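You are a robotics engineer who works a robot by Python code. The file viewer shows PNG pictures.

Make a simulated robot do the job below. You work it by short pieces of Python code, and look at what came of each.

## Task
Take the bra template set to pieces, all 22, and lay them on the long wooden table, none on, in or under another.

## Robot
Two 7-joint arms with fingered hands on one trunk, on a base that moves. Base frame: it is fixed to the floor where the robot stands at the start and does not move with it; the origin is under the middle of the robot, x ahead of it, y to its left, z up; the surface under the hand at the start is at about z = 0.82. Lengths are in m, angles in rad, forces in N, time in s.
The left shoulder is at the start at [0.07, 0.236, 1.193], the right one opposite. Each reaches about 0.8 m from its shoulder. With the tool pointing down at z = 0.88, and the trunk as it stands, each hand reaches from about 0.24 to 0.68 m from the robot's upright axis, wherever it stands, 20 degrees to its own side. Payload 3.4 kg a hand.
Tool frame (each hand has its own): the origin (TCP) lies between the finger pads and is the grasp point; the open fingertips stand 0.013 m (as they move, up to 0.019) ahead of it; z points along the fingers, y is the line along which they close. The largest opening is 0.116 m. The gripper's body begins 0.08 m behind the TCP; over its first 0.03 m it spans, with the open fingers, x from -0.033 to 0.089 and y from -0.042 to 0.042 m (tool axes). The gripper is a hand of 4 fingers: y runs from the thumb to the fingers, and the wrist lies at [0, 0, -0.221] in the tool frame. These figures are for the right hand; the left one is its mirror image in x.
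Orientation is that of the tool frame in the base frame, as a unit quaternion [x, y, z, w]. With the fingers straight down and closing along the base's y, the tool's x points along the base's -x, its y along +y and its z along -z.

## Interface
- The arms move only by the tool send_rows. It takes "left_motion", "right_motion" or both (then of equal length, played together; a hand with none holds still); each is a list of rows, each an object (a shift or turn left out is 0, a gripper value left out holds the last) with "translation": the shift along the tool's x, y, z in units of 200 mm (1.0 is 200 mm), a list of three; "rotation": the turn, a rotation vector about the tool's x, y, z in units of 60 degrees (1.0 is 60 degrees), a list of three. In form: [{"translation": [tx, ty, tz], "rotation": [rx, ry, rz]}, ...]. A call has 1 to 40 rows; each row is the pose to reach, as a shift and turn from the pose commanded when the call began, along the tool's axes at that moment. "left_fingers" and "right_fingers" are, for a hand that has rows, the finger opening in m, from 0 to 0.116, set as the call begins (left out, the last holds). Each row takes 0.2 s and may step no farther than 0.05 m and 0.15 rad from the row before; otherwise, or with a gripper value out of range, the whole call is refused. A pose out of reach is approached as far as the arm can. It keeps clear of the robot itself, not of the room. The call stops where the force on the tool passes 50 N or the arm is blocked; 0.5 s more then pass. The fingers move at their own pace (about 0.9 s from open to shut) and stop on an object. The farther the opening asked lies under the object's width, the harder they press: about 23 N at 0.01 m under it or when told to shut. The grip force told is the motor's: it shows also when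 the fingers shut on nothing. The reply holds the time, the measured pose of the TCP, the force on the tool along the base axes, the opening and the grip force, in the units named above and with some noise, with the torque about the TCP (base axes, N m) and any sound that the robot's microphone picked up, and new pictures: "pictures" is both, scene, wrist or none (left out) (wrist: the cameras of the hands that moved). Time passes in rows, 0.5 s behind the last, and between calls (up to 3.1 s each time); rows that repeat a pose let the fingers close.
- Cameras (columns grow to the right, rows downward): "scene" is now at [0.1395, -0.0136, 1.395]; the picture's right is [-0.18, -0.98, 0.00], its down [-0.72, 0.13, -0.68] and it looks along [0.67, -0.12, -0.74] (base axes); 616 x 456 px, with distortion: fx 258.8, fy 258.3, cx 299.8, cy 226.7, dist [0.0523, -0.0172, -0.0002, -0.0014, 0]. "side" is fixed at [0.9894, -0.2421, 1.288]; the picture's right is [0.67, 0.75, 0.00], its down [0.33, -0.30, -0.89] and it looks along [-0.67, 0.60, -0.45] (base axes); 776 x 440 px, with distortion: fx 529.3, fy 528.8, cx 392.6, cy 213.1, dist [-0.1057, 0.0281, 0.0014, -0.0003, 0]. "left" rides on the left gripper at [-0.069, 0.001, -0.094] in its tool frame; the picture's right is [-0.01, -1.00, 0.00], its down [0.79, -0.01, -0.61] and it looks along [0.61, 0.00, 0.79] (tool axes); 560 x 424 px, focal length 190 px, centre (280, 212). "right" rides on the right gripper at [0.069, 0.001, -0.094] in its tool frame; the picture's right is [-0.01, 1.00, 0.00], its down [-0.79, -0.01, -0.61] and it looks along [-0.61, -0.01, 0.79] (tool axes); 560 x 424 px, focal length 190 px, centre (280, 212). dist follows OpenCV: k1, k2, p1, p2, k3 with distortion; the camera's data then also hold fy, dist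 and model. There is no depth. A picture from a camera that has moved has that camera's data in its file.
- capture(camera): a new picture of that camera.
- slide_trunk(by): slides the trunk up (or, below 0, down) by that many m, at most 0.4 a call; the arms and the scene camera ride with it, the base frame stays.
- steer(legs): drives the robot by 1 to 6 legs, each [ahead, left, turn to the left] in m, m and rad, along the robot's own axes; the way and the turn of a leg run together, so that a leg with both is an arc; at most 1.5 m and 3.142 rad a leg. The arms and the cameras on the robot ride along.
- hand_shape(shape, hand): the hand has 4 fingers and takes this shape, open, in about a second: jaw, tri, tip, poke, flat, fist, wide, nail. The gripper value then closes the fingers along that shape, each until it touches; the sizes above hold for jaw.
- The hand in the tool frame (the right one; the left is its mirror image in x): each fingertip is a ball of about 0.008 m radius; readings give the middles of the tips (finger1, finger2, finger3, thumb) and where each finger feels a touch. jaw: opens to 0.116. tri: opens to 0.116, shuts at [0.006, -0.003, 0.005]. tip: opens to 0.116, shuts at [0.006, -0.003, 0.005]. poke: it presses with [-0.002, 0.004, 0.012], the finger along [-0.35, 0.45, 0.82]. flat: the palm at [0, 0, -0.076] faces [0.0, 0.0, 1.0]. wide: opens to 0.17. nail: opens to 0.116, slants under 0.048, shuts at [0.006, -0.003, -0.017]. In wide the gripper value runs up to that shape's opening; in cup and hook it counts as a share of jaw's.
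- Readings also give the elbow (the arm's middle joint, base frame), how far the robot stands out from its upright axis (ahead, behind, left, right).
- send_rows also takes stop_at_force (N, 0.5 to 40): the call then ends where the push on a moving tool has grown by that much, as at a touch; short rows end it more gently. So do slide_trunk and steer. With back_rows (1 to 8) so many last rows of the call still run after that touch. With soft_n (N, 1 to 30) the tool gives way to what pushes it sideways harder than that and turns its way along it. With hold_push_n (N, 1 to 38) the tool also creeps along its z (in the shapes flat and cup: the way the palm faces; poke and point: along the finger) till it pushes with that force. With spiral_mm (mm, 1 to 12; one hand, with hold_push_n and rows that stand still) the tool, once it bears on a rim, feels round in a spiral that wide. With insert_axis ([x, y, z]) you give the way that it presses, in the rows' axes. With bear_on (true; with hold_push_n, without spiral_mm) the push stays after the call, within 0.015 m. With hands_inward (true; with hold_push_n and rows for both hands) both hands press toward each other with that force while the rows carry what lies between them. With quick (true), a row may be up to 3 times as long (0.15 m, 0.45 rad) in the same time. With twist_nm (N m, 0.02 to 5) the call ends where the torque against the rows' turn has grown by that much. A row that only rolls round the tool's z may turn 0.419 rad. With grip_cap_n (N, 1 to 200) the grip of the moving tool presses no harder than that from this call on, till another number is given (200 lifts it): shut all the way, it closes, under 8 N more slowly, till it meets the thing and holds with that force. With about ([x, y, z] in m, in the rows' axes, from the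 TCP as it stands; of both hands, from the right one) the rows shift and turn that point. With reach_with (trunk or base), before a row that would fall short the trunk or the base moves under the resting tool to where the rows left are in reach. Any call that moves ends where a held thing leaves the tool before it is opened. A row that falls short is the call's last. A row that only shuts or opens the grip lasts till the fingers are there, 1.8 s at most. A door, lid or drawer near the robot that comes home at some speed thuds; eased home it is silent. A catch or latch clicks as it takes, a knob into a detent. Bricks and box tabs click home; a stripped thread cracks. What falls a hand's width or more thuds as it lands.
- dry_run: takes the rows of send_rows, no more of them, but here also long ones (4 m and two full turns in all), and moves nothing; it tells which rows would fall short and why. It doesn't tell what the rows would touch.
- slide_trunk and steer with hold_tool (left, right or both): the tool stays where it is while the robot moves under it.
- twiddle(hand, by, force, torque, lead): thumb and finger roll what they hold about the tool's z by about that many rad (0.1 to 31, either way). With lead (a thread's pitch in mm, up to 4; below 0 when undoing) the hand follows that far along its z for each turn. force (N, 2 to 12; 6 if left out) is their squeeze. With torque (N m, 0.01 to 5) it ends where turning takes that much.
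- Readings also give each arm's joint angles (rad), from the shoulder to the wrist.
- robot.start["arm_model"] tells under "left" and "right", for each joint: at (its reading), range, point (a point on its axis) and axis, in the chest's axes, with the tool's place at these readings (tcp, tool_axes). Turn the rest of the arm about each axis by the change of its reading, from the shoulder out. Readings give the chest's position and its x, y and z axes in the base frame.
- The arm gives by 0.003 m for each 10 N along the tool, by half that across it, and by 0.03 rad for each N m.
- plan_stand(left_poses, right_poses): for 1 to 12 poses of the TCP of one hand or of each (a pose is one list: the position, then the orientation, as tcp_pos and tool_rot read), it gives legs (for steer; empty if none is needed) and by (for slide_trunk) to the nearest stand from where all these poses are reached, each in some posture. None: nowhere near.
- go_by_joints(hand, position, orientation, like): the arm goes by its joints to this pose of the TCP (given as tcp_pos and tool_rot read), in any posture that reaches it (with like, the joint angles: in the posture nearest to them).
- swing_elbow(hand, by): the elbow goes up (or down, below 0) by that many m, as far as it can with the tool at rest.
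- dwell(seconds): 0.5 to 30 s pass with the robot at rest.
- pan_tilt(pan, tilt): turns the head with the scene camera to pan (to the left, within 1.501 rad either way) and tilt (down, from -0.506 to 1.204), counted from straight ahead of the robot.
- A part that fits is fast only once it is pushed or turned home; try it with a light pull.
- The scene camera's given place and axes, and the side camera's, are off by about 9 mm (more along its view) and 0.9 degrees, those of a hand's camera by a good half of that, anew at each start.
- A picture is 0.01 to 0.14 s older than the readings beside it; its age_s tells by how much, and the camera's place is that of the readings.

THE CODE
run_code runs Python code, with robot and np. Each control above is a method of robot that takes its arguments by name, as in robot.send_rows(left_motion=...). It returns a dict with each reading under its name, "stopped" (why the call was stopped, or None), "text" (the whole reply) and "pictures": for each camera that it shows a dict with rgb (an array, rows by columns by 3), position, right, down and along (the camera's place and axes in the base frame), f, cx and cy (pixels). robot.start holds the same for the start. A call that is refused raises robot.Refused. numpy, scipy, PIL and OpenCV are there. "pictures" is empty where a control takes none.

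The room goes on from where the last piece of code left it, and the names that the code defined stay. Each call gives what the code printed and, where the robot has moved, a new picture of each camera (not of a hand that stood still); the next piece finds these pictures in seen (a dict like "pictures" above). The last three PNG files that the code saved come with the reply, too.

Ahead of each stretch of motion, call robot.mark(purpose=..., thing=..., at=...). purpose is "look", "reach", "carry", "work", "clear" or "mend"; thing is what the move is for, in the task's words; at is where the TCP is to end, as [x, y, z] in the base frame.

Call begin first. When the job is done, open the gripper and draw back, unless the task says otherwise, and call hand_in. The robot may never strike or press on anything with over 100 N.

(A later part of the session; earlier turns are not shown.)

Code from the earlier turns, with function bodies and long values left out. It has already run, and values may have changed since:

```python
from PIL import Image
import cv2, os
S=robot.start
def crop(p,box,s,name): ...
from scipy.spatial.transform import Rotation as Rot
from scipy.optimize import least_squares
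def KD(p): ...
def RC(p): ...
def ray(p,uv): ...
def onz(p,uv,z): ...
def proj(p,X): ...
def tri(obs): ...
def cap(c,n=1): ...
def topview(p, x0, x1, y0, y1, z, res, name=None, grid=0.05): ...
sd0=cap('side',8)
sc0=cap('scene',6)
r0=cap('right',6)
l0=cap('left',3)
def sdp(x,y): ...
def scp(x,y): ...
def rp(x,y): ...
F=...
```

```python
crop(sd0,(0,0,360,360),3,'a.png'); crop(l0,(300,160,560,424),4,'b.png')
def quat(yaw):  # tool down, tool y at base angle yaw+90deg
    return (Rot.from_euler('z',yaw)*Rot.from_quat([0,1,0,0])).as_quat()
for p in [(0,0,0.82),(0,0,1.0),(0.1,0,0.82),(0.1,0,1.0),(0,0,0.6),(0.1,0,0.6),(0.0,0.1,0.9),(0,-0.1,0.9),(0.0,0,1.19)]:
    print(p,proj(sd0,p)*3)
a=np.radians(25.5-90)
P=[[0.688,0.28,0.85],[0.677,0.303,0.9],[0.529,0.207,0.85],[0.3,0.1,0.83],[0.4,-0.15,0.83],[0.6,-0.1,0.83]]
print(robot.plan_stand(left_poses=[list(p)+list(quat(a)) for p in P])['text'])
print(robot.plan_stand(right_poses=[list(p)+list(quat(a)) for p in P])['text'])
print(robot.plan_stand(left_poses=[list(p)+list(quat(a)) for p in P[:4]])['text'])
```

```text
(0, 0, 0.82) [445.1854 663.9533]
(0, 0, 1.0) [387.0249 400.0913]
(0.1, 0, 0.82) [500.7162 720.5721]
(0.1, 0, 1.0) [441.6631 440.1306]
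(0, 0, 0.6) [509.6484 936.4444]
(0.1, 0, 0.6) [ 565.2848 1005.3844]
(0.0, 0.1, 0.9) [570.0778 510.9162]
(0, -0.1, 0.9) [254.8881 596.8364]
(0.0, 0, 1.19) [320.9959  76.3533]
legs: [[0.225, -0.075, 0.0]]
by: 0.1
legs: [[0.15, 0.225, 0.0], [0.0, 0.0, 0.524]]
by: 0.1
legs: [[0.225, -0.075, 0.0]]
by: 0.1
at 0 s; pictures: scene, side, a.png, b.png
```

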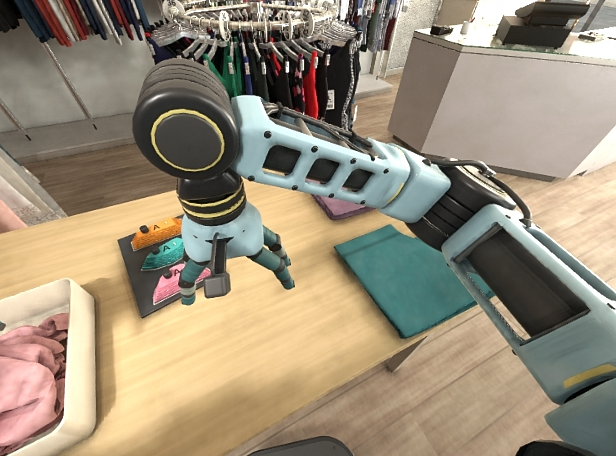

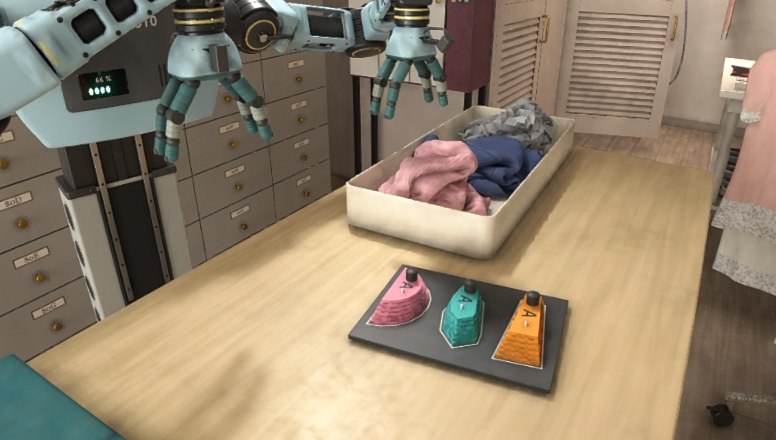

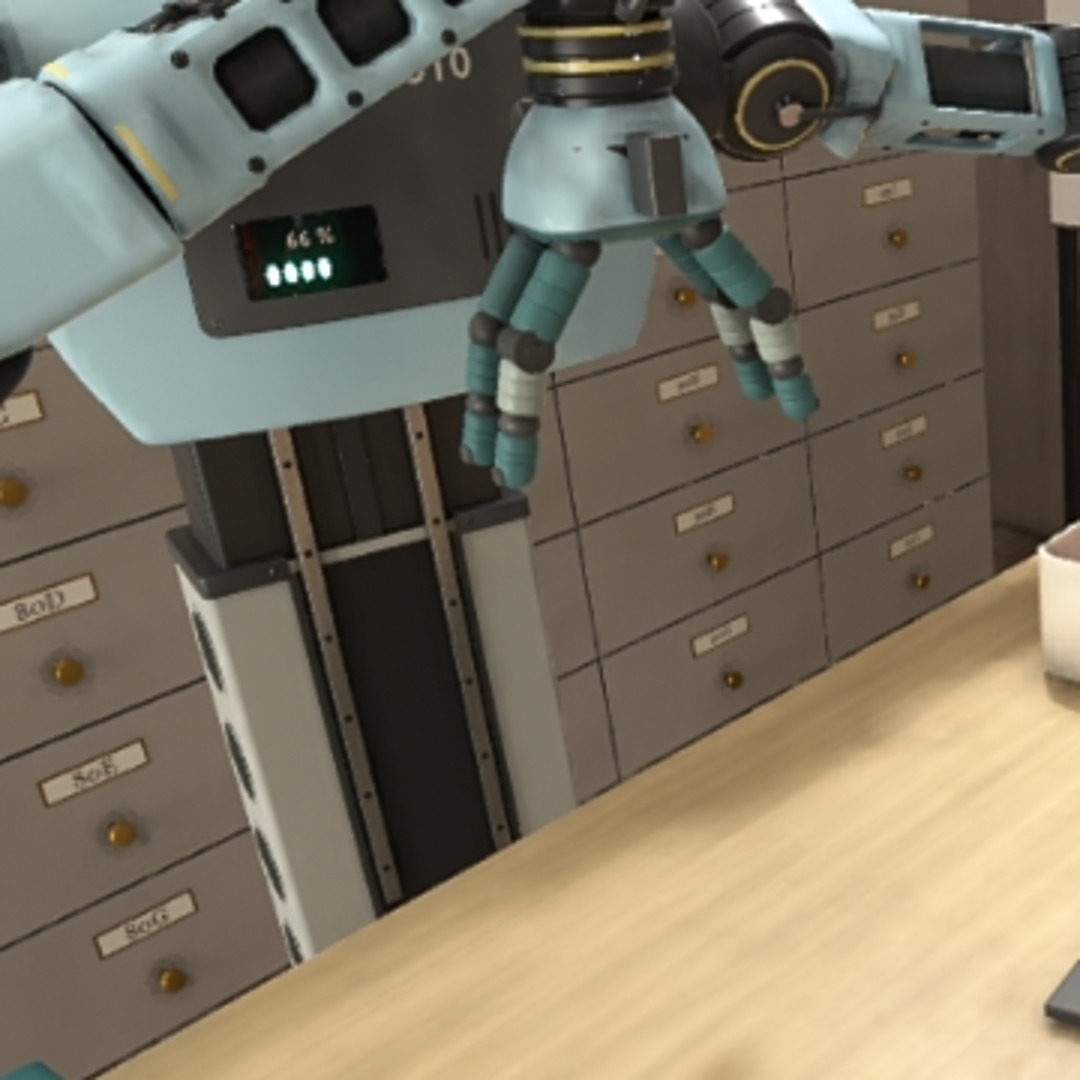

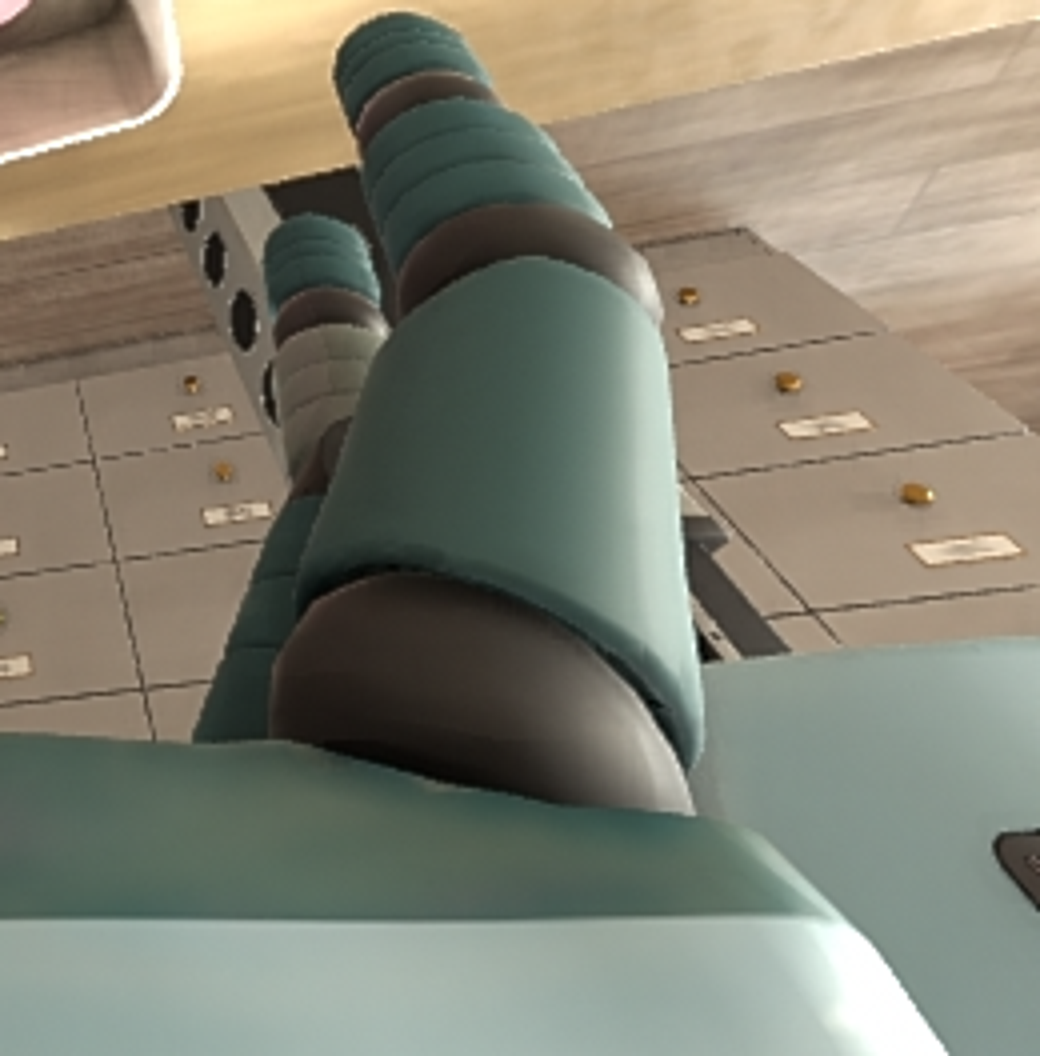

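```python
def symm(a,b):
    f=lambda q: np.r_[proj(sd0,[q[0],q[1],q[2]])-np.array(a)/3,proj(sd0,[q[0],-q[1],q[2]])-np.array(b)/3]
    r=least_squares(f,[0,0.1,0.9]); return r.x,r.fun
print('column top',symm((527,510),(213,593)))
print('rails',symm((428,530),(305,562)))
print('chest low',symm((640,345),(150,445)))
# table edges
for nm,p,pts in [('side near',sd0,[(100/3,1075/3),(1035/3,560/3)]),('scene near',sc0,[(460/2,910/2),(985/2,597/2)]),('scene far',sc0,[(0,467/2),(520/2,372/2)]),('r near',r0,[(0,238/2),(420/2,48/2)]),('r far',r0,[(480/2,626/2),(1115/2,530/2)]),
   ('green',sc0,[(803/2,676/2),(668/2,495/2)]),('green r',r0,[(170/2,190/2),(368/2,445/2)]),('purple',sc0,[(665/2,440/2)]),('purple r',r0,[(390/2,512/2),(478/2,625/2)]),('tray',sc0,[(190/2,850/2),(190/2,600/2)]),('tray r',r0,[(965/2,95/2),(902/2,400/2)]),('tray s',sd0,[(350,226),(490,258)])]:
    print(nm,onz(p,pts,0.82)[:,:2].round(3).tolist())
print('leg',onz(sc0,(783/2,742/2),0.0))
AM=S['arm_model']
def fk(h,q,full=False):
    m=AM[h]; R=np.eye(3); t=np.zeros(3); pts=[]
    for i in range(7):
        ax=np.array(m['axis'][i]); ax/=np.linalg.norm(ax); p=np.array(m['point'][i])
        pts.append(R@p+t)
        Ri=Rot.from_rotvec(ax*(q[i]-m['at'][i])).as_matrix()
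        t=t+R@(p-Ri@p); R=R@Ri
    P=R@np.array(m['tcp'])+t; A=R@np.array(m['tool_axes']).T
    return (P,A,pts) if full else (P,A)
def ik(h,P,A,q0,marg=0.05,w=0.002):
    lo,hi=np.array(AM[h]['range']).T
    lo=lo+marg;hi=hi-marg
    def f(q):
        p,a=fk(h,q); return np.r_[p-P,0.3*Rot.from_matrix(a@A.T).as_rotvec(),w*(q-q0)]
    r=least_squares(f,np.clip(q0,lo+1e-4,hi-1e-4),bounds=(lo,hi)); return r.x,np.linalg.norm(r.fun[:6])
for h in ('left','right'):
    p,a,pts=fk(h,[0,0,0,0,0,0,0],True); print(h,p,a.round(2),np.array(pts))
```

```text
column top (array([-0.1135,  0.1078,  0.8654]), array([-0.0637, -0.2404,  0.0591,  0.217 ]))
rails (array([-0.1398,  0.043 ,  0.8598]), array([-0.0363, -0.1365,  0.0352,  0.1311]))
chest low (array([0.0622, 0.1393, 1.0207]), array([-0.2489, -1.1844,  0.2263,  1.005 ]))
side near [[0.295, -0.258], [0.125, 0.389]]
scene near [[0.18, 0.094], [0.351, -0.517]]
scene far [[0.784, 0.727], [0.877, -0.007]]
r near [[0.343, -0.446], [0.23, -0.06]]
r far [[1.045, -0.132], [0.753, 0.855]]
green [[0.302, -0.266], [0.565, -0.19]]
green r [[0.31, -0.278], [0.577, -0.205]]
purple [[0.67, -0.214]]
purple r [[0.702, -0.213], [1.041, -0.135]]
tray [[0.264, 0.322], [0.515, 0.403]]
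tray r [[0.258, 0.319], [0.517, 0.413]]
tray s [[0.279, 0.284], [0.529, 0.39]]
leg [ 0.3992 -0.5104  0.    ]
left [ 0.0692  0.2355 -0.7979] [[ 0.  1.  0.]
 [ 1. -0.  0.]
 [ 0.  0. -1.]] [[ 0.0675  0.1673  0.0005]
 [ 0.0675  0.2342  0.0006]
 [ 0.0677  0.2344 -0.0814]
 [ 0.0968  0.2346 -0.2728]
 [ 0.0683  0.2349 -0.37  ]
 [ 0.0688  0.2352 -0.5764]
 [ 0.0689  0.2353 -0.6314]]
right [ 0.0693 -0.2368 -0.7985] [[ 0.  1.  0.]
 [ 1. -0.  0.]
 [ 0.  0. -1.]] [[ 0.0676 -0.1711  0.    ]
 [ 0.0675 -0.238  -0.0001]
 [ 0.0677 -0.2379 -0.0821]
 [ 0.0968 -0.2376 -0.2735]
 [ 0.0683 -0.2374 -0.3707]
 [ 0.0688 -0.2372 -0.5771]
 [ 0.0689 -0.237  -0.6321]]
at 0 s; pictures: none, as the robot has not moved
```

```python
rs=[robot.capture(camera='right') for i in range(6)]
print(rs[0].keys())
if 'right_tcp_pos' in rs[0]:
    print(np.array([r['right_tcp_pos'] for r in rs]))
TA=np.radians(14.8); V=np.array([np.cos(TA),np.sin(TA),0]); U=np.array([-np.sin(TA),np.cos(TA),0])
def uv2(u,v,z): return u*U+v*V+np.array([0,0,z])
def Rdown(yaw): return (Rot.from_euler('z',yaw)*Rot.from_quat([0,1,0,0]))
def row(P0,R0,P,R):
    return {'translation':(R0.inv().apply(np.array(P)-P0)/0.2).tolist(),'rotation':((R0.inv()*R).as_rotvec()/np.radians(60)).tolist()}
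P0=np.array(S['right_tcp_pos']);R0=Rot.from_quat(S['right_tool_rot'])
def test(stand,pts,yaw):
    su,sv,hd=stand; o=uv2(su,sv,0); Rz=Rot.from_euler('z',-hd)
    rows=[row(P0,R0,Rz.apply(uv2(*p)-o),Rdown(yaw-hd)) for p in pts]
    return robot.dry_run(right_motion=rows)
r=test((0.12,0.2,TA),[(0.066,0.564,0.9),(0.097,0.736,0.9),(0.12,0.735,0.85),(-0.25,0.78,0.83),(-0.25,0.28,0.83),(-0.11,0.28,0.83),(-0.11,0.36,0.83),(0.03,0.44,0.83)],np.radians(-64.5))
print(r['text'])
```

```text
dict_keys(['stopped', 'text', 'taken', 'pictures'])
right hand would fall short: row 5, 6, 7, 8 (row 5: joint 4 at its end (1 is at the shoulder); short by 0.122 m and 0.0 rad; another posture of the arm reaches the last pose; with reach_with the robot looks for a place from which the rows are in reach)
right fingertips at the last pose, as now bent (base frame): [[0.3, -0.06, 0.826], [0.307, -0.098, 0.826], [0.178, -0.122, 0.826], [0.171, -0.085, 0.826]]
at 0 s; pictures: scene, side
```

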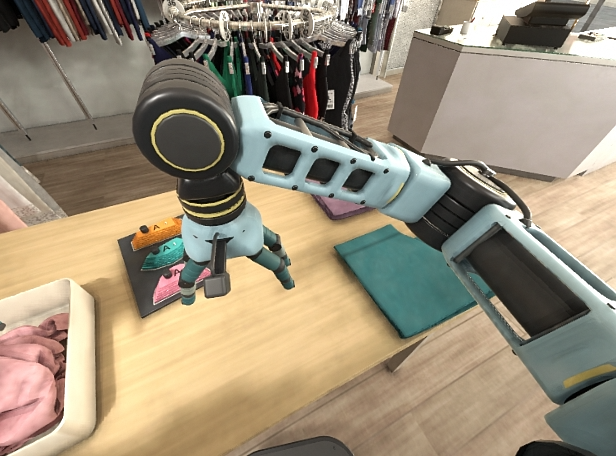

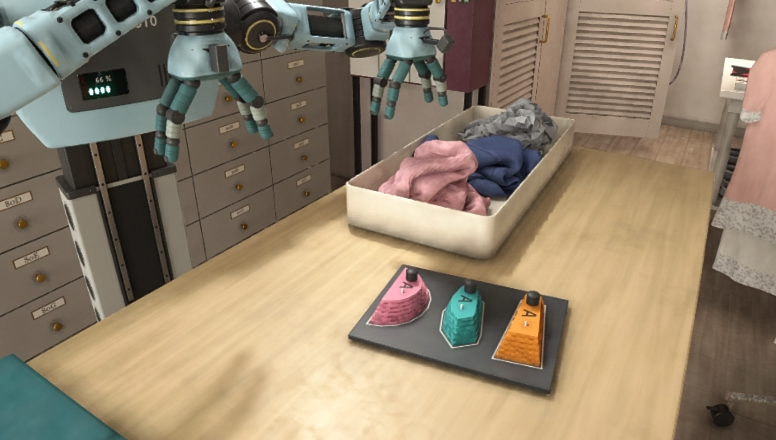

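```python
yawr=np.radians(-79)
def ok(x,y,z):
    rows=[row(P0,R0,[0.45,-0.1,z+0.07],Rdown(yawr)),row(P0,R0,[x,y,z+0.06],Rdown(yawr)),row(P0,R0,[x,y,z],Rdown(yawr))]
    return 'short' not in robot.dry_run(right_motion=rows)['text']
ys=np.arange(0.1,-0.61,-0.07)
import time;t=time.time()
for z in (0.83,0.73):
    print('z',z,'      ',' '.join('%5.2f'%y for y in ys))
    for x in np.arange(0.65,0.04,-0.06):
        print('x %.2f       '%x,' '.join('   ok' if ok(x,y,z) else '    .' for y in ys))
print(time.time()-t)
```

```text
z 0.83         0.10  0.03 -0.04 -0.11 -0.18 -0.25 -0.32 -0.39 -0.46 -0.53 -0.60
x 0.65            .     .     .     .     .     .     .     .     .     .     .
x 0.59            .     .    ok    ok    ok    ok    ok    ok     .     .     .
x 0.53            .    ok    ok    ok    ok    ok    ok    ok    ok    ok     .
x 0.47           ok    ok    ok    ok    ok    ok    ok    ok    ok    ok    ok
x 0.41           ok    ok    ok    ok    ok    ok    ok    ok    ok    ok    ok
x 0.35           ok    ok    ok    ok    ok    ok    ok    ok    ok    ok    ok
x 0.29           ok    ok    ok    ok    ok    ok    ok    ok    ok    ok    ok
x 0.23           ok    ok    ok     .     .     .     .    ok    ok    ok    ok
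x 0.17           ok    ok    ok     .     .     .     .     .     .    ok    ok
x 0.11            .     .     .     .     .     .     .     .     .     .    ok
x 0.05            .     .     .     .     .     .     .     .     .     .     .
z 0.73         0.10  0.03 -0.04 -0.11 -0.18 -0.25 -0.32 -0.39 -0.46 -0.53 -0.60
x 0.65            .     .     .     .     .     .     .     .     .     .     .
x 0.59            .     .     .     .    ok    ok    ok     .     .     .     .
x 0.53            .    ok    ok    ok    ok    ok    ok    ok    ok     .     .
x 0.47            .    ok    ok    ok    ok    ok    ok    ok    ok    ok     .
x 0.41           ok    ok    ok    ok    ok    ok    ok    ok    ok    ok    ok
x 0.35           ok    ok    ok    ok    ok    ok    ok    ok    ok    ok    ok
x 0.29           ok    ok    ok    ok    ok    ok    ok    ok    ok    ok    ok
x 0.23           ok    ok    ok    ok    ok    ok    ok    ok    ok    ok    ok
x 0.17           ok    ok    ok    ok     .     .     .    ok    ok    ok    ok
x 0.11            .     .     .     .     .     .     .     .    ok    ok    ok
x 0.05            .     .     .     .     .     .     .     .    ok    ok    ok
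42.62855625152588
at 0 s; pictures: scene, side
```

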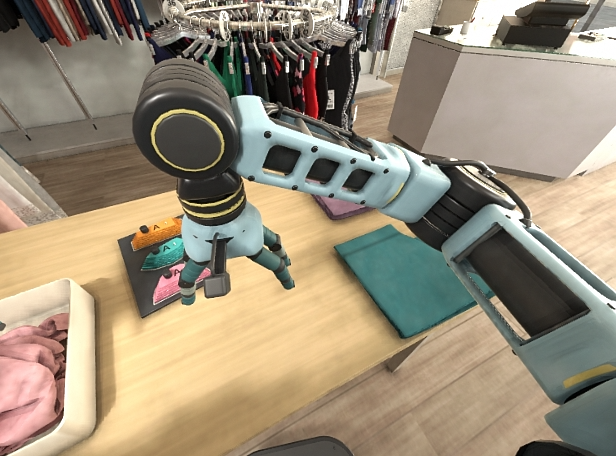

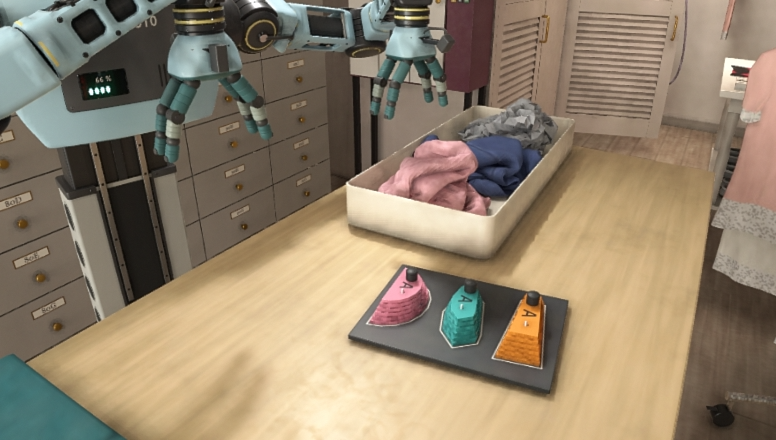

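```python
robot.mark(purpose='look',thing='long wooden table and the floor under its edge',at=list(S['right_tcp_pos']))
r=robot.pan_tilt(pan=-0.2,tilt=1.12)
print(r['text'])
sc1=cap('scene',4)
im=sc1['rgb'].copy()
for u in np.arange(-0.2,0.61,0.1):
    c=proj(sc1,uv2(u,0.26,0)); cv2.circle(im,tuple(int(x) for x in c),2,(255,0,0),-1)
crop(im,(0,0,616,456),2,'a.png')
```

```text
time: 1.2
left_tcp_pos: [0.3248, 0.4084, 1.058]
left_tool_rot: [0.0, 1.0, 0.0, -0.001]
left_ft_force: [-0.7, 0.4, 0.1]
left_ft_torque: [-0.02, 0.01, 0.0]
left_width: 0.1158
left_grasp_force: 0.0
left_shape: jaw
left_fingertips: [[-0.0195, 0.0655, 0.0055], [0.0195, 0.0664, 0.005], [0.0186, -0.0663, 0.0052], [-0.0184, -0.0658, 0.0051]]
left_joint angles: [-0.466, 1.337, 0.876, 2.189, -1.513, 2.014, -1.089]
left_elbow: [0.0665, 0.5074, 1.1479]
right_tcp_pos: [0.3463, 0.0327, 1.0789]
right_tool_rot: [-0.001, 1.0, -0.001, 0.0]
right_ft_force: [-0.4, -0.2, 0.7]
right_ft_torque: [0.0, -0.01, 0.02]
right_width: 0.1158
right_grasp_force: 0.1
right_shape: jaw
right_fingertips: [[0.0189, 0.0654, 0.0053], [-0.0186, 0.0659, 0.0057], [-0.0187, -0.0656, 0.0044], [0.0188, -0.0654, 0.0048]]
right_joint angles: [1.449, 0.129, -1.129, 1.831, 1.559, -2.012, 0.103]
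right_elbow: [0.3426, -0.2457, 1.1737]
trunk travel left (down, up): [-0.7, 0.24]
robot x, y, heading: [-0.0005, 0.0021, 0.002]
stands out: [0.421, 0.263, 0.576, 0.308]
chest position: [0.0029, 0.0022, 1.1936]
chest axes: [[1.0, 0.0, -0.0021], [0.0, 1.0, -0.0016], [0.0021, 0.0016, 1.0]]
head pan, tilt: [-0.201, 1.119]
at 1 s; pictures: scene, side, a.png
```

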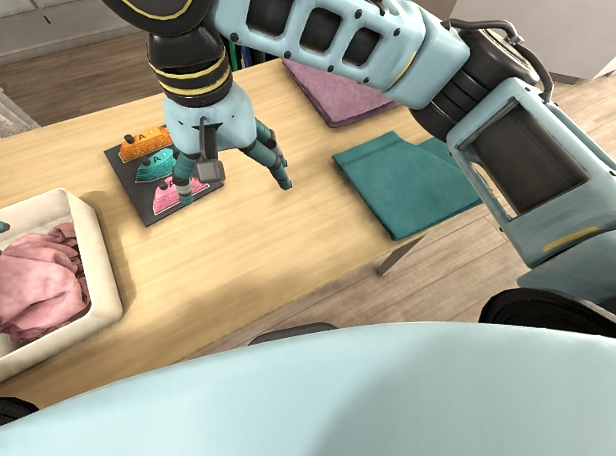

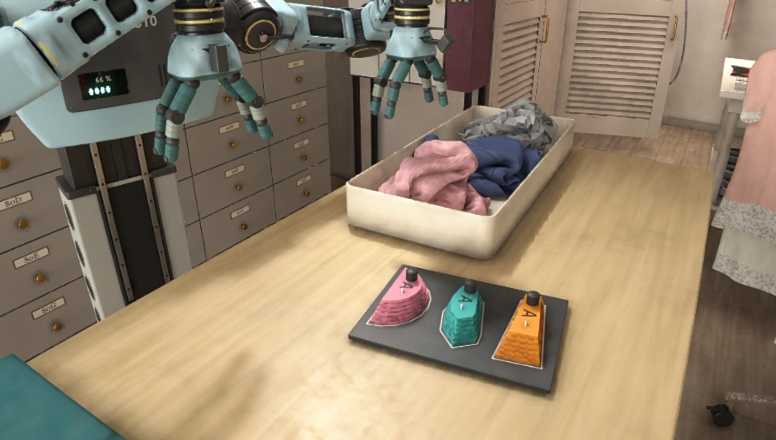

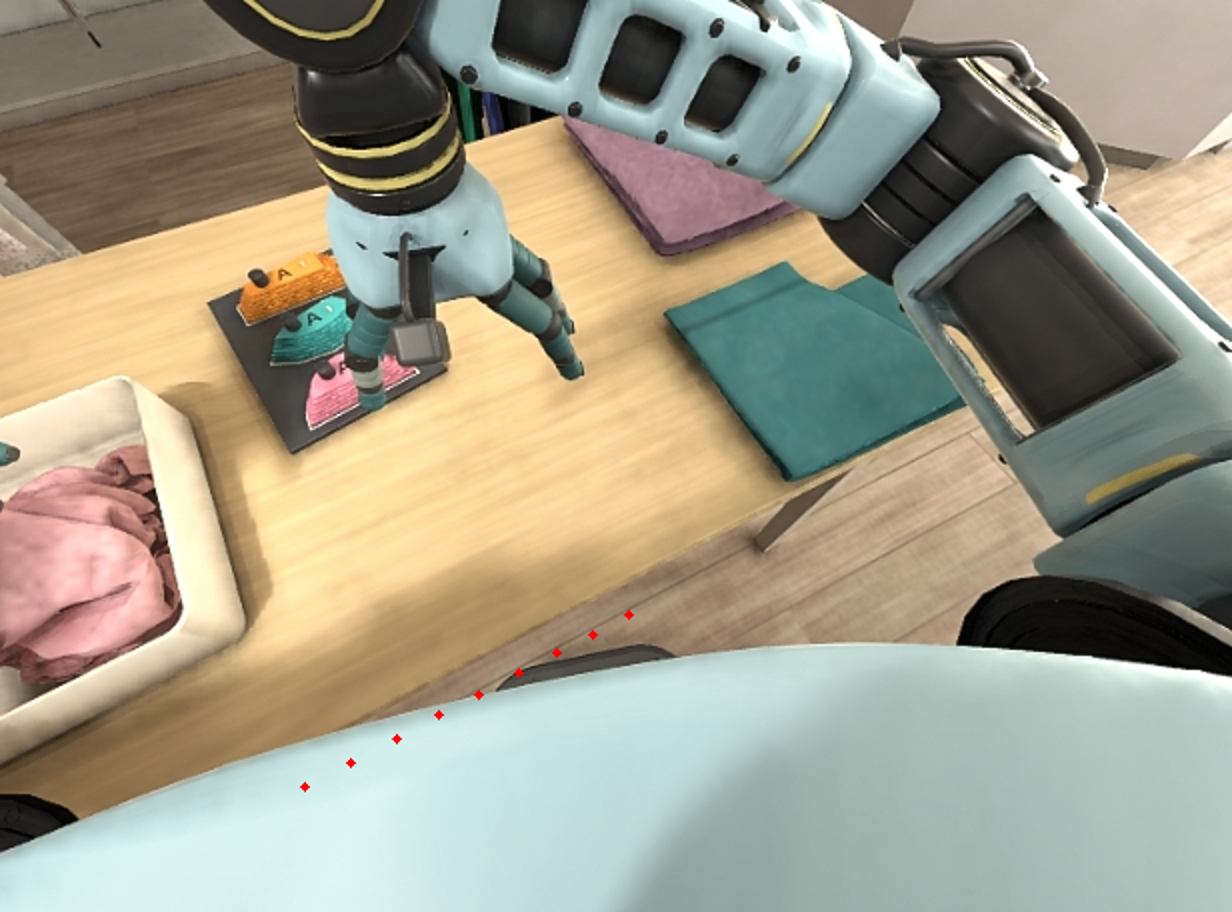

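```python
for px in [(520,97),(480,135),(440,141)]:
    d=ray(sd0,px)[0];o=sd0['position']
    for v in (0.42,0.5,0.56):
        X=o+d*((v-o@V)/(d@V)); print(px,v,round(X@U,2),round(X[2],3))
def leg_to(r,u,v,hd):
    x,y,h=r['robot x, y, heading']; th=hd-h
    d=Rot.from_euler('z',-(h+th/2)).apply(uv2(u,v,0)-[x,y,0])/np.sinc(th/2/np.pi)
    return [float(d[0]),float(d[1]),float(th)]
print(leg_to(r,0.15,0.19,TA))
```

```text
(520, 97) 0.42 0.84 0.945
(520, 97) 0.5 0.62 1.003
(520, 97) 0.56 0.45 1.046
(480, 135) 0.42 0.6 0.906
(480, 135) 0.5 0.41 0.97
(480, 135) 0.56 0.28 1.019
(440, 141) 0.42 0.4 0.946
(440, 141) 0.5 0.25 1.004
(440, 141) 0.56 0.14 1.047
[0.16995937702525382, 0.17137423164449686, 0.2563087292951608]
at 1 s; pictures: none, as the robot has not moved
```

```python
robot.mark(purpose='reach',thing='bra template set',at=list(uv2(0.183,0.536,1.079)))
r=robot.steer(legs=[leg_to(r,0.15,0.19,TA)])
print(r['text'])
```

```text
time: 3.4
left_tcp_pos: [0.3561, 0.671, 1.0562]
left_tool_rot: [-0.129, 0.992, -0.002, -0.001]
left_ft_force: [0.0, 0.3, -0.4]
left_ft_torque: [0.01, 0.03, 0.01]
left_width: 0.1158
left_grasp_force: 0.2
left_shape: jaw
left_fingertips: [[-0.0195, 0.0655, 0.0055], [0.0195, 0.0664, 0.005], [0.0186, -0.0663, 0.0052], [-0.0184, -0.0658, 0.0051]]
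left_joint angles: [-0.466, 1.337, 0.874, 2.189, -1.513, 2.014, -1.089]
left_elbow: [0.0823, 0.7012, 1.1507]
right_tcp_pos: [0.473, 0.315, 1.0779]
right_tool_rot: [-0.128, 0.992, -0.002, -0.002]
right_ft_force: [0.5, 0.0, 0.7]
right_ft_torque: [-0.05, -0.02, 0.0]
right_width: 0.1158
right_grasp_force: 0.0
right_shape: jaw
right_fingertips: [[0.0189, 0.0654, 0.0053], [-0.0186, 0.0659, 0.0057], [-0.0187, -0.0656, 0.0044], [0.0188, -0.0654, 0.0048]]
right_joint angles: [1.449, 0.127, -1.131, 1.829, 1.559, -2.012, 0.101]
right_elbow: [0.5401, 0.0426, 1.1737]
trunk travel left (down, up): [-0.7, 0.24]
robot x, y, heading: [0.1474, 0.1924, 0.259]
stands out: [0.422, 0.263, 0.577, 0.306]
chest position: [0.1481, 0.1978, 1.1938]
chest axes: [[0.9671, 0.2546, -0.0029], [-0.2546, 0.9671, -0.0026], [0.0021, 0.0032, 1.0]]
head pan, tilt: [-0.201, 1.119]
at 3 s; pictures: scene, right, left, side
```

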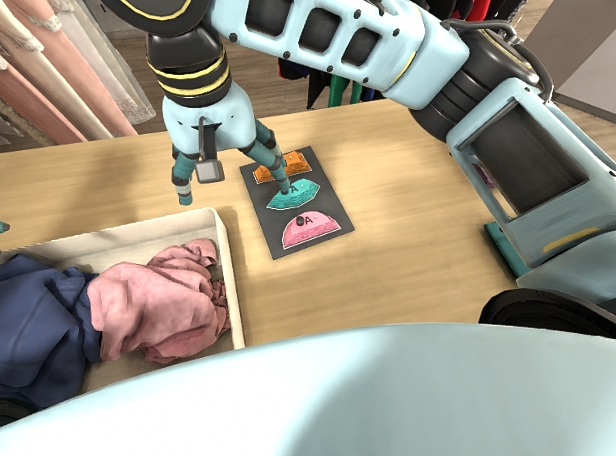

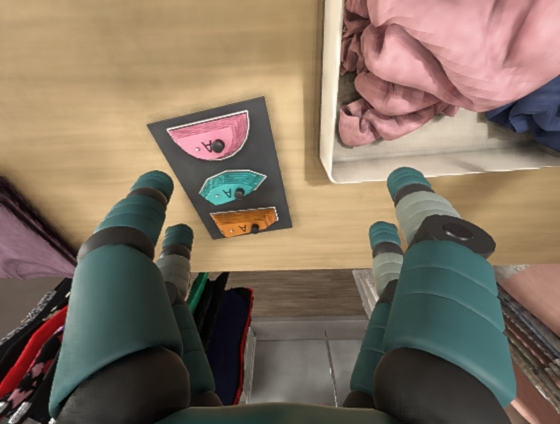

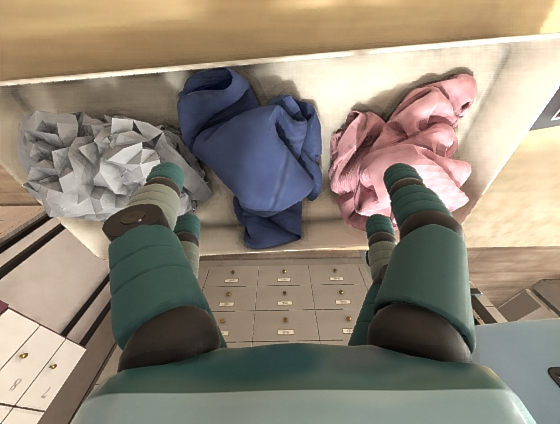

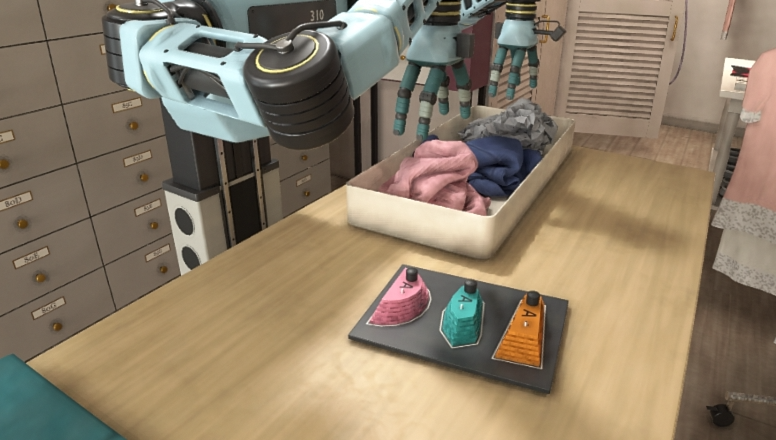

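```python
r1=cap('right',6); sc2=cap('scene',6); sd1=cap('side',4)
crop(r1,(140,85,300,245),7,'a.png'); crop(sc2,(230,135,365,270),8,'b.png')
print({a:b for a,b in r1.items() if a!='rgb'})
```

```text
{'position': array([0.4062, 0.298 , 1.1739]), 'right': array([-0.2445,  0.9697, -0.0033]), 'down': array([0.7722, 0.1967, 0.6042]), 'along': array([ 0.5866,  0.1451, -0.7968]), 'f': 189.5, 'cx': 280.0, 'cy': 212.0, 'age_s': 0.044}
at 3 s; pictures: a.png, b.png
```

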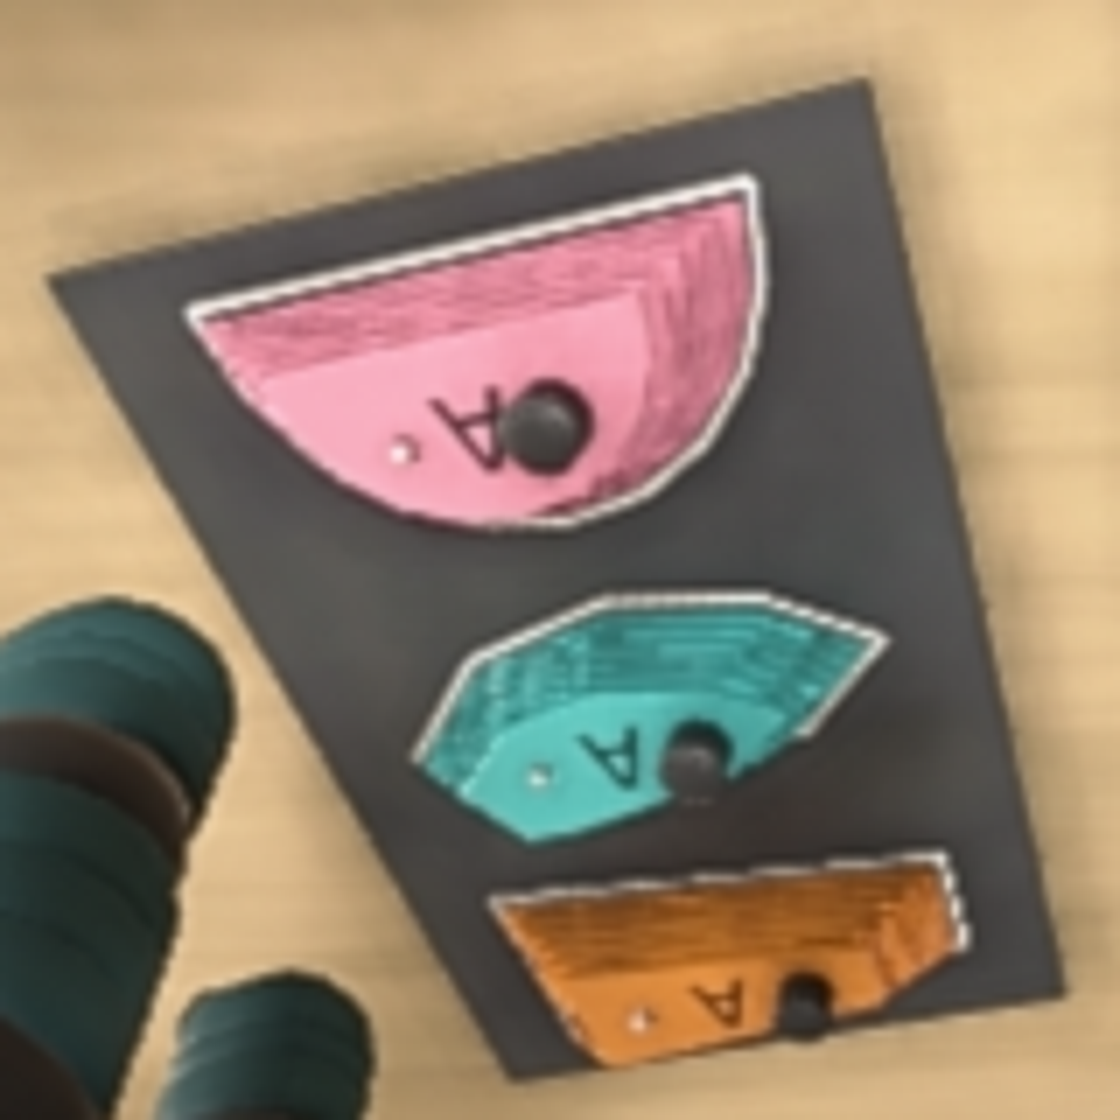

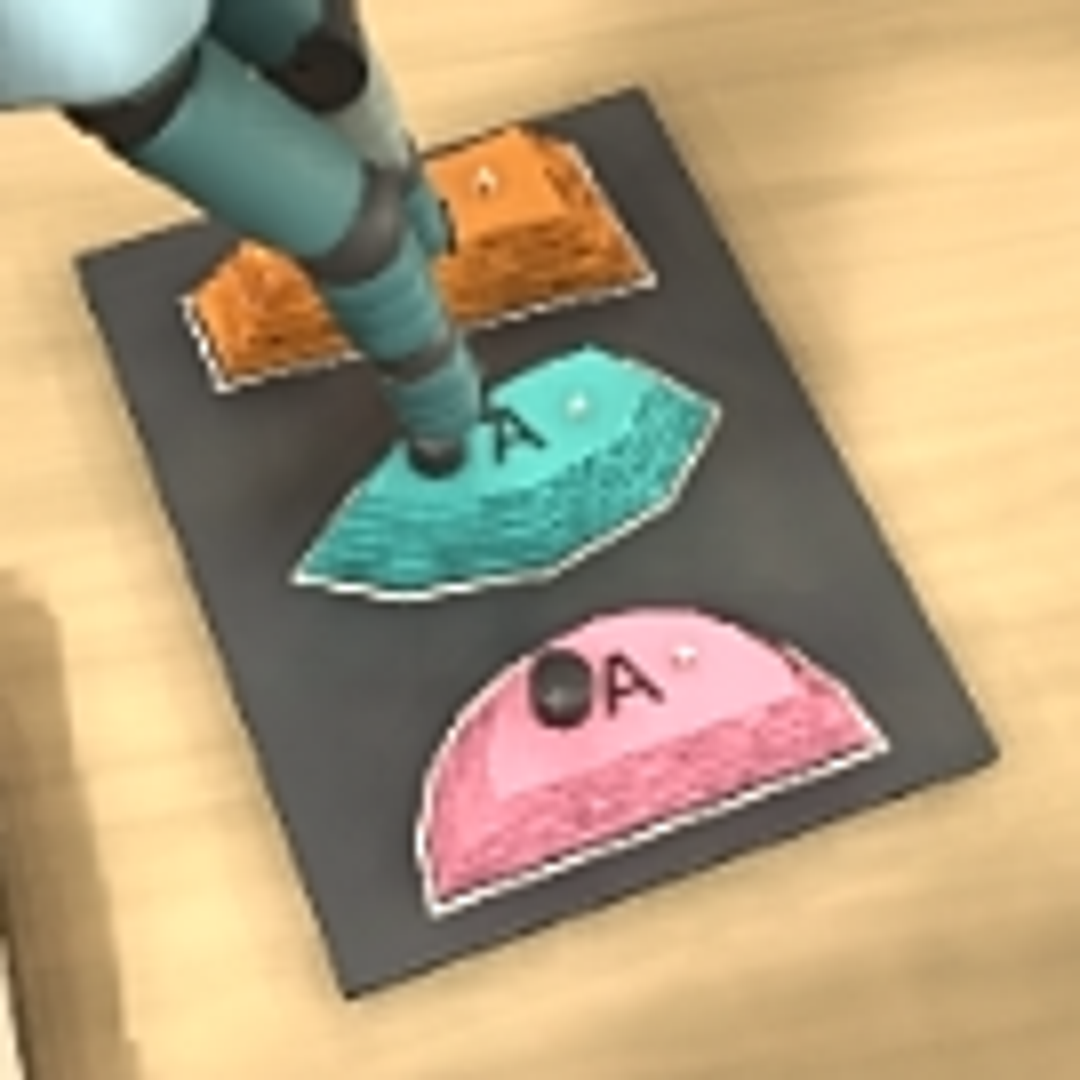

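```python
def px(box,s): return lambda x,y: np.array([box[0]+(x+.5)/s-.5,box[1]+(y+.5)/s-.5])
a1=px((140,85),7); b1=px((230,135),8)
for p,n in [(sd0,'side'),(sd1,'side'),(sc0,'scene'),(sc1,'scene'),(sc2,'scene'),(r0,'right'),(r1,'right')]: p['cam']=n
add={'cNL':[(r1,a1(868,78)),(sc2,b1(345,995))],'cFL':[(r1,a1(1066,995)),(sc2,b1(75,262))],'cNR':[(r1,a1(48,278)),(sc2,b1(1000,755))],'cFR':[(r1,a1(510,1082)),(sc2,b1(640,88))],
'pinP':[(r1,a1(400,455)),(sc2,b1(685,652))],'pinT':[(r1,a1(538,779)),(sc2,b1(578,400))],'pinO':[(r1,a1(640,1024)),(sc2,b1(485,175))],
'capP':[(r1,a1(537,430)),(sc2,b1(560,678))],'capT':[(r1,a1(693,772))],'capO':[(r1,a1(803,1016))],
'olP':[(r1,a1(190,313)),(sc2,b1(886,746))],'olT':[(r1,a1(416,760)),(sc2,b1(719,410))],'olO':[(r1,a1(491,902)),(sc2,b1(654,283))]}
for k,v in add.items(): F[k]+=v
F['olP2']=[(r1,a1(750,180)),(sc2,b1(435,912)),(sc0,scp(343,765))]
F['olT2']=[(r1,a1(886,638)),(sc2,b1(294,579)),(sc0,scp(252,526))]
F['olO2']=[(r1,a1(943,857)),(sc2,b1(223,389)),(sc0,scp(203,388))]
for k in ('AP','AT','AO'): F.pop(k,None)
CAL={c:np.zeros(6) for c in ('side','scene','right')}
def cor(p,cal=None):
    c=(cal or CAL)[p['cam']]; R=RC(p); q=dict(p)
    q['position']=p['position']+c[:3]@R
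    R2=Rot.from_rotvec(c[3:]).as_matrix().T@R
    q['right'],q['down'],q['along']=R2
    return q
FIX=[]   # (picture, known point, pixel, sigma)
def BA(verbose=True):
    global CAL,PT
    keys=list(F); cams=list(CAL)
    x0=np.r_[np.concatenate([CAL[c] for c in cams]),np.concatenate([tri([(cor(p),uv) for p,uv in F[k]])[0] for k in keys])]
    def f(x):
        cal={c:x[6*i:6*i+6] for i,c in enumerate(cams)}; X=x[6*len(cams):].reshape(-1,3); cache={}
        def C(p):
            if id(p) not in cache: cache[id(p)]=cor(p,cal)
            return cache[id(p)]
        res=[(proj(C(p),X[i])-uv)/p.get('sig',0.5) for i,k in enumerate(keys) for p,uv in F[k]]
        res+=[(proj(C(p),Y)-uv)/s for p,Y,uv,s in FIX]
        for c in cams:
            s=0.55 if c=='right' else 1
            res.append(cal[c]/(s*np.array([.005,.005,.008,.01,.01,.01])))
        zs=[X[keys.index(k)][2] for k in keys if k[0]=='c' and k[1] in 'NF' or k[:2]=='ol']
        res.append((np.array(zs)-np.mean(zs))/0.0007)
        return np.concatenate(res)
    r=least_squares(f,x0,x_scale=0.01)
    CAL={c:r.x[6*i:6*i+6] for i,c in enumerate(cams)}; PT=dict(zip(keys,r.x[6*len(cams):].reshape(-1,3)))
    if verbose:
        for c in cams: print(c,CAL[c])
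        for k in keys: print(k,PT[k],[np.round(proj(cor(p),PT[k])-uv,1).tolist() for p,uv in F[k]])
        for p,Y,uv,s in FIX: print('fix',p['cam'],np.round(proj(cor(p),Y)-uv,1))
BA()
```

```text
side [ 0.0051 -0.0047 -0.0012  0.0148  0.0057 -0.0066]
scene [ 0.0019  0.0006 -0.002   0.0065 -0.0021 -0.0076]
right [-0.0006 -0.0013  0.0024  0.0044 -0.0009  0.0074]
cNL [0.4437 0.2805 0.8356] [[0.2, -0.4], [-0.1, 0.3], [-0.3, 0.1], [0.0, -0.1]]
cFL [0.6864 0.3949 0.836 ] [[0.0, -0.1], [0.1, 0.0], [-0.0, -0.1], [-0.0, -0.2]]
cNR [0.5294 0.1009 0.8351] [[-0.1, -0.6], [-0.2, 0.2], [-0.2, 0.1], [-0.2, -0.3]]
cFR [0.7732 0.215  0.8356] [[0.3, -0.5], [-0.7, -0.1], [0.1, -0.1], [0.4, 0.0]]
pinP [0.5362 0.1932 0.8718] [[0.2, 0.3], [0.6, 0.2], [-0.3, -0.3], [0.2, 0.0]]
pinT [0.6176 0.2275 0.8718] [[-0.1, 0.2], [-0.0, 0.1], [0.5, 0.1], [-0.0, 0.3], [0.2, 0.2]]
pinO [0.6987 0.2614 0.8722] [[0.1, 0.0], [-0.1, 0.1], [0.1, 0.4], [-0.1, -0.0], [0.2, 0.4]]
capP [0.5203 0.2264 0.8804] [[-0.3, -0.1], [0.1, -0.5], [0.5, 0.2], [0.3, 0.5]]
capT [0.5981 0.268  0.8811] [[-0.2, 0.3], [-0.7, -0.8], [-0.1, -0.4]]
capO [0.6763 0.3089 0.8814] [[-0.1, 0.1], [-0.2, 0.3], [-0.1, 0.4]]
olP [0.5287 0.1337 0.8365] [[-0.0, 0.2], [-0.1, -0.3], [0.1, 0.0], [-0.1, -0.1]]
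olT [0.6426 0.1848 0.8366] [[0.1, 0.2], [-0.2, -0.1], [0.3, -0.3], [0.1, -0.1]]
olO [0.6908 0.2076 0.8367] [[0.0, 0.2], [-0.3, -0.3], [0.4, -0.3], [-0.0, -0.2]]
olP2 [0.4691 0.259  0.8363] [[0.1, 0.1], [-0.3, -0.1], [0.5, 0.3]]
olT2 [0.5726 0.3106 0.8361] [[-0.1, 0.0], [-0.2, 0.1], [0.1, -0.0]]
olO2 [0.6407 0.342  0.8362] [[-0.1, -0.2], [-0.5, -0.3], [0.4, 0.2]]
at 3 s; pictures: none, as the robot has not moved
```

```python
BANG=np.arctan2(*(PT['cFL']+PT['cFR']-PT['cNL']-PT['cNR'])[1::-1]); print(np.degrees(BANG))
YAW=BANG-np.pi/2
LAST=r
def upd(r):
    global LAST
    LAST=r; return r
def pose(r=None,h='right'):
    r=r or LAST; return np.array(r[h+'_tcp_pos']),Rot.from_quat(r[h+'_tool_rot'])
def brief(r,h='right'):
    P,R=pose(r,h); z=R.apply([0,0,1]); y=R.apply([0,1,0])
    print('t%.1f'%r['time'],'P',P,'yaw %.1f'%np.degrees(np.arctan2(y[1],y[0])-np.pi/2),'tilt',z[:2].round(3),'F',r[h+'_ft_force'],'T',r[h+'_ft_torque'],'w',r[h+'_width'],'g',r[h+'_grasp_force'],'stop',r['stopped'])
    known=('time','left_','right_tcp','right_tool','right_ft_force:','right_ft_torque','right_width','right_grasp','right_shape','right_fingertips','right_joint','right_elbow','trunk travel','robot x','stands out','chest ','head pan')
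    for l in r['text'].split('\n'):
        if not l.startswith(known): print('   ',l)
def path(way,R1=None,step=0.035,rstep=0.11,rad=0.025,h='right',ease=(0.35,0.35),rspan=(0,1)):
    # smooth rows through way points (corners rounded), eased at both ends
    P0,R0=pose(None,h); R1=R0 if R1 is None else R1
    W=[P0]+[np.array(w,float) for w in way]; D=[W[0]]
    for i in range(1,len(W)-1):
        a,b,c=W[i-1:i+2]; la,lc=np.linalg.norm(b-a),np.linalg.norm(c-b)
        ra=min(rad,la*(0.5 if i>1 else 0.6)); rc=min(rad,lc*(0.5 if i<len(W)-2 else 0.6))
        s=b+(a-b)/max(la,1e-9)*ra; e=b+(c-b)/max(lc,1e-9)*rc
        D+=[(1-t)**2*s+2*t*(1-t)*b+t*t*e for t in np.linspace(0,1,9)]
    D=np.array(D+[W[-1]]); L=np.r_[0,np.cumsum(np.linalg.norm(np.diff(D,axis=0),axis=1)+1e-9)]
    rv=(R0.inv()*R1).as_rotvec(); ang=np.linalg.norm(rv)
    for n in range(1,41):
        w=np.ones(n)
        for k in range(n):
            w[k]=min(1,ease[0]*(k+1),ease[1]*(n-k))
        s=np.cumsum(w)/w.sum(); sr=np.clip((s-rspan[0])/(rspan[1]-rspan[0]),0,1)
        if w.max()/w.sum()*L[-1]<=step and np.diff(np.r_[0,sr]).max()*ang<=rstep: break
    return [row(P0,R0,[np.interp(t*L[-1],L,D[:,j]) for j in range(3)],R0*Rot.from_rotvec(rv*tr)) for t,tr in zip(s,sr)]
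def send(rows,fingers=None,h='right',quiet=False,**kw):
    kw[h+'_motion']=rows
    if fingers is not None: kw[h+'_fingers']=float(fingers)
    r=upd(robot.send_rows(**kw))
    if not quiet: brief(r,h)
    return r
def mark(p,t,at): robot.mark(purpose=p,thing=t,at=[round(float(x),4) for x in at])
RD=Rdown(YAW)
tgt=PT['capP']-RD.apply([0.006,-0.003,0.005])+[0,0,0.035]
mark('reach','knob of the pink templates',tgt)
r=upd(robot.hand_shape(shape='tip',hand='right')); print(r['right_fingertips'],r['right_width'])
rows=path([tgt+[0,0,0.04],tgt],RD,rspan=(0,0.85)); print(len(rows),robot.dry_run(right_motion=rows)['text'])
r=send(rows,0.036); print(r['right_fingertips'],r['right_joint angles'],r['chest position'])
```

```text
25.157742874197663
[[0.0189, 0.0654, 0.0053], [-0.0186, 0.0659, 0.0057], [-0.0187, -0.0656, 0.0044], [0.0188, -0.0654, 0.0048]] 0.1158
17 every row is in reach
right fingertips at the last pose, as now bent (base frame): [[0.577, 0.267, 0.916], [0.593, 0.233, 0.916], [0.474, 0.177, 0.916], [0.458, 0.211, 0.916]]
t8.9 P [0.5266 0.2226 0.9209] yaw -64.8 tilt [-0.006 -0.001] F [0.3, 0.4, 0.0] T [0.02, -0.04, -0.02] w 0.0349 g 0.0 stop None
    right joints allow a turn about the tool's z of: [1.745, -4.189]
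[[0.0191, 0.0259, 0.0052], [-0.0191, 0.0258, 0.0049], [-0.019, -0.0257, 0.005], [0.0189, -0.0267, 0.0052]] [1.396, 0.604, -1.555, 2.047, 1.407, -1.564, 1.262] [0.1476, 0.1948, 1.1925]
at 9 s; pictures: scene, right, side
```

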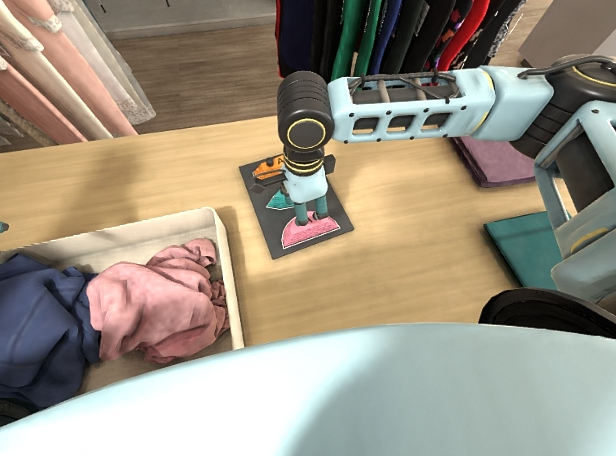

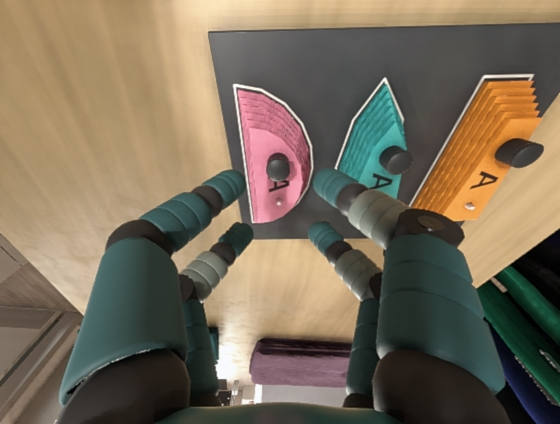

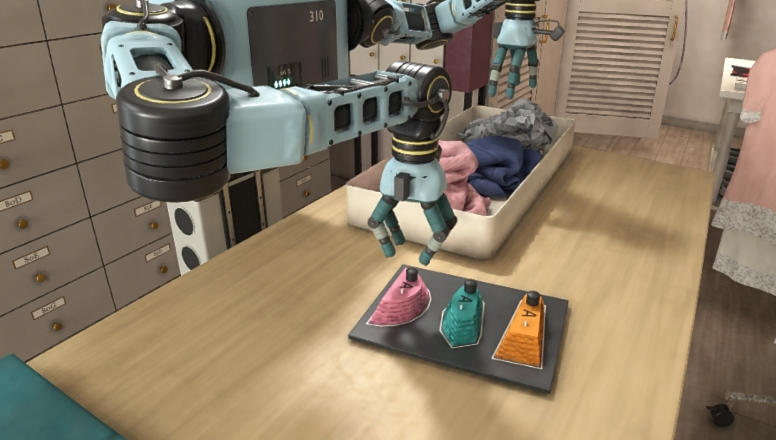

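```python
r2=cap('right',8); r2['cam']='right'; sd2=cap('side',4); sd2['cam']='side'; H2=LAST
crop(r2,(200,60,380,250),6,'a.png'); crop(r2,(370,55,560,235),6,'b.png'); crop(sd2,(350,180,480,330),7,'c.png')
print(LAST['text'])
```

```text
time: 8.9
left_tcp_pos: [0.3559, 0.6705, 1.0565]
left_tool_rot: [-0.127, 0.992, -0.001, -0.001]
left_ft_force: [-0.3, -0.4, 0.5]
left_ft_torque: [0.0, 0.0, -0.04]
left_width: 0.1158
left_grasp_force: 0.0
left_shape: jaw
left_fingertips: [[-0.0195, 0.0655, 0.0055], [0.0195, 0.0664, 0.005], [0.0186, -0.0663, 0.0052], [-0.0184, -0.0658, 0.0051]]
left_joint angles: [-0.482, 1.34, 0.892, 2.187, -1.51, 2.011, -1.091]
left_elbow: [0.0823, 0.7012, 1.1507]
right_tcp_pos: [0.5266, 0.2226, 0.9209]
right_tool_rot: [0.536, 0.844, -0.002, -0.002]
right_ft_force: [0.3, 0.4, 0.0]
right_ft_torque: [0.02, -0.04, -0.02]
right_width: 0.0349
right_grasp_force: 0.0
right_shape: tip
right_fingertips: [[0.0191, 0.0259, 0.0052], [-0.0191, 0.0258, 0.0049], [-0.019, -0.0257, 0.005], [0.0189, -0.0267, 0.0052]]
right_joint angles: [1.396, 0.604, -1.555, 2.047, 1.407, -1.564, 1.262]
right_elbow: [0.5357, -0.0829, 1.1502]
right joints allow a turn about the tool's z of: [1.745, -4.189]
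trunk travel left (down, up): [-0.7, 0.24]
robot x, y, heading: [0.1475, 0.1924, 0.259]
stands out: [0.441, 0.263, 0.575, 0.424]
chest position: [0.1476, 0.1948, 1.1925]
chest axes: [[0.9671, 0.2545, -0.002], [-0.2545, 0.9671, -0.0011], [0.0017, 0.0016, 1.0]]
head pan, tilt: [-0.201, 1.119]
at 9 s; pictures: a.png, b.png, c.png
```

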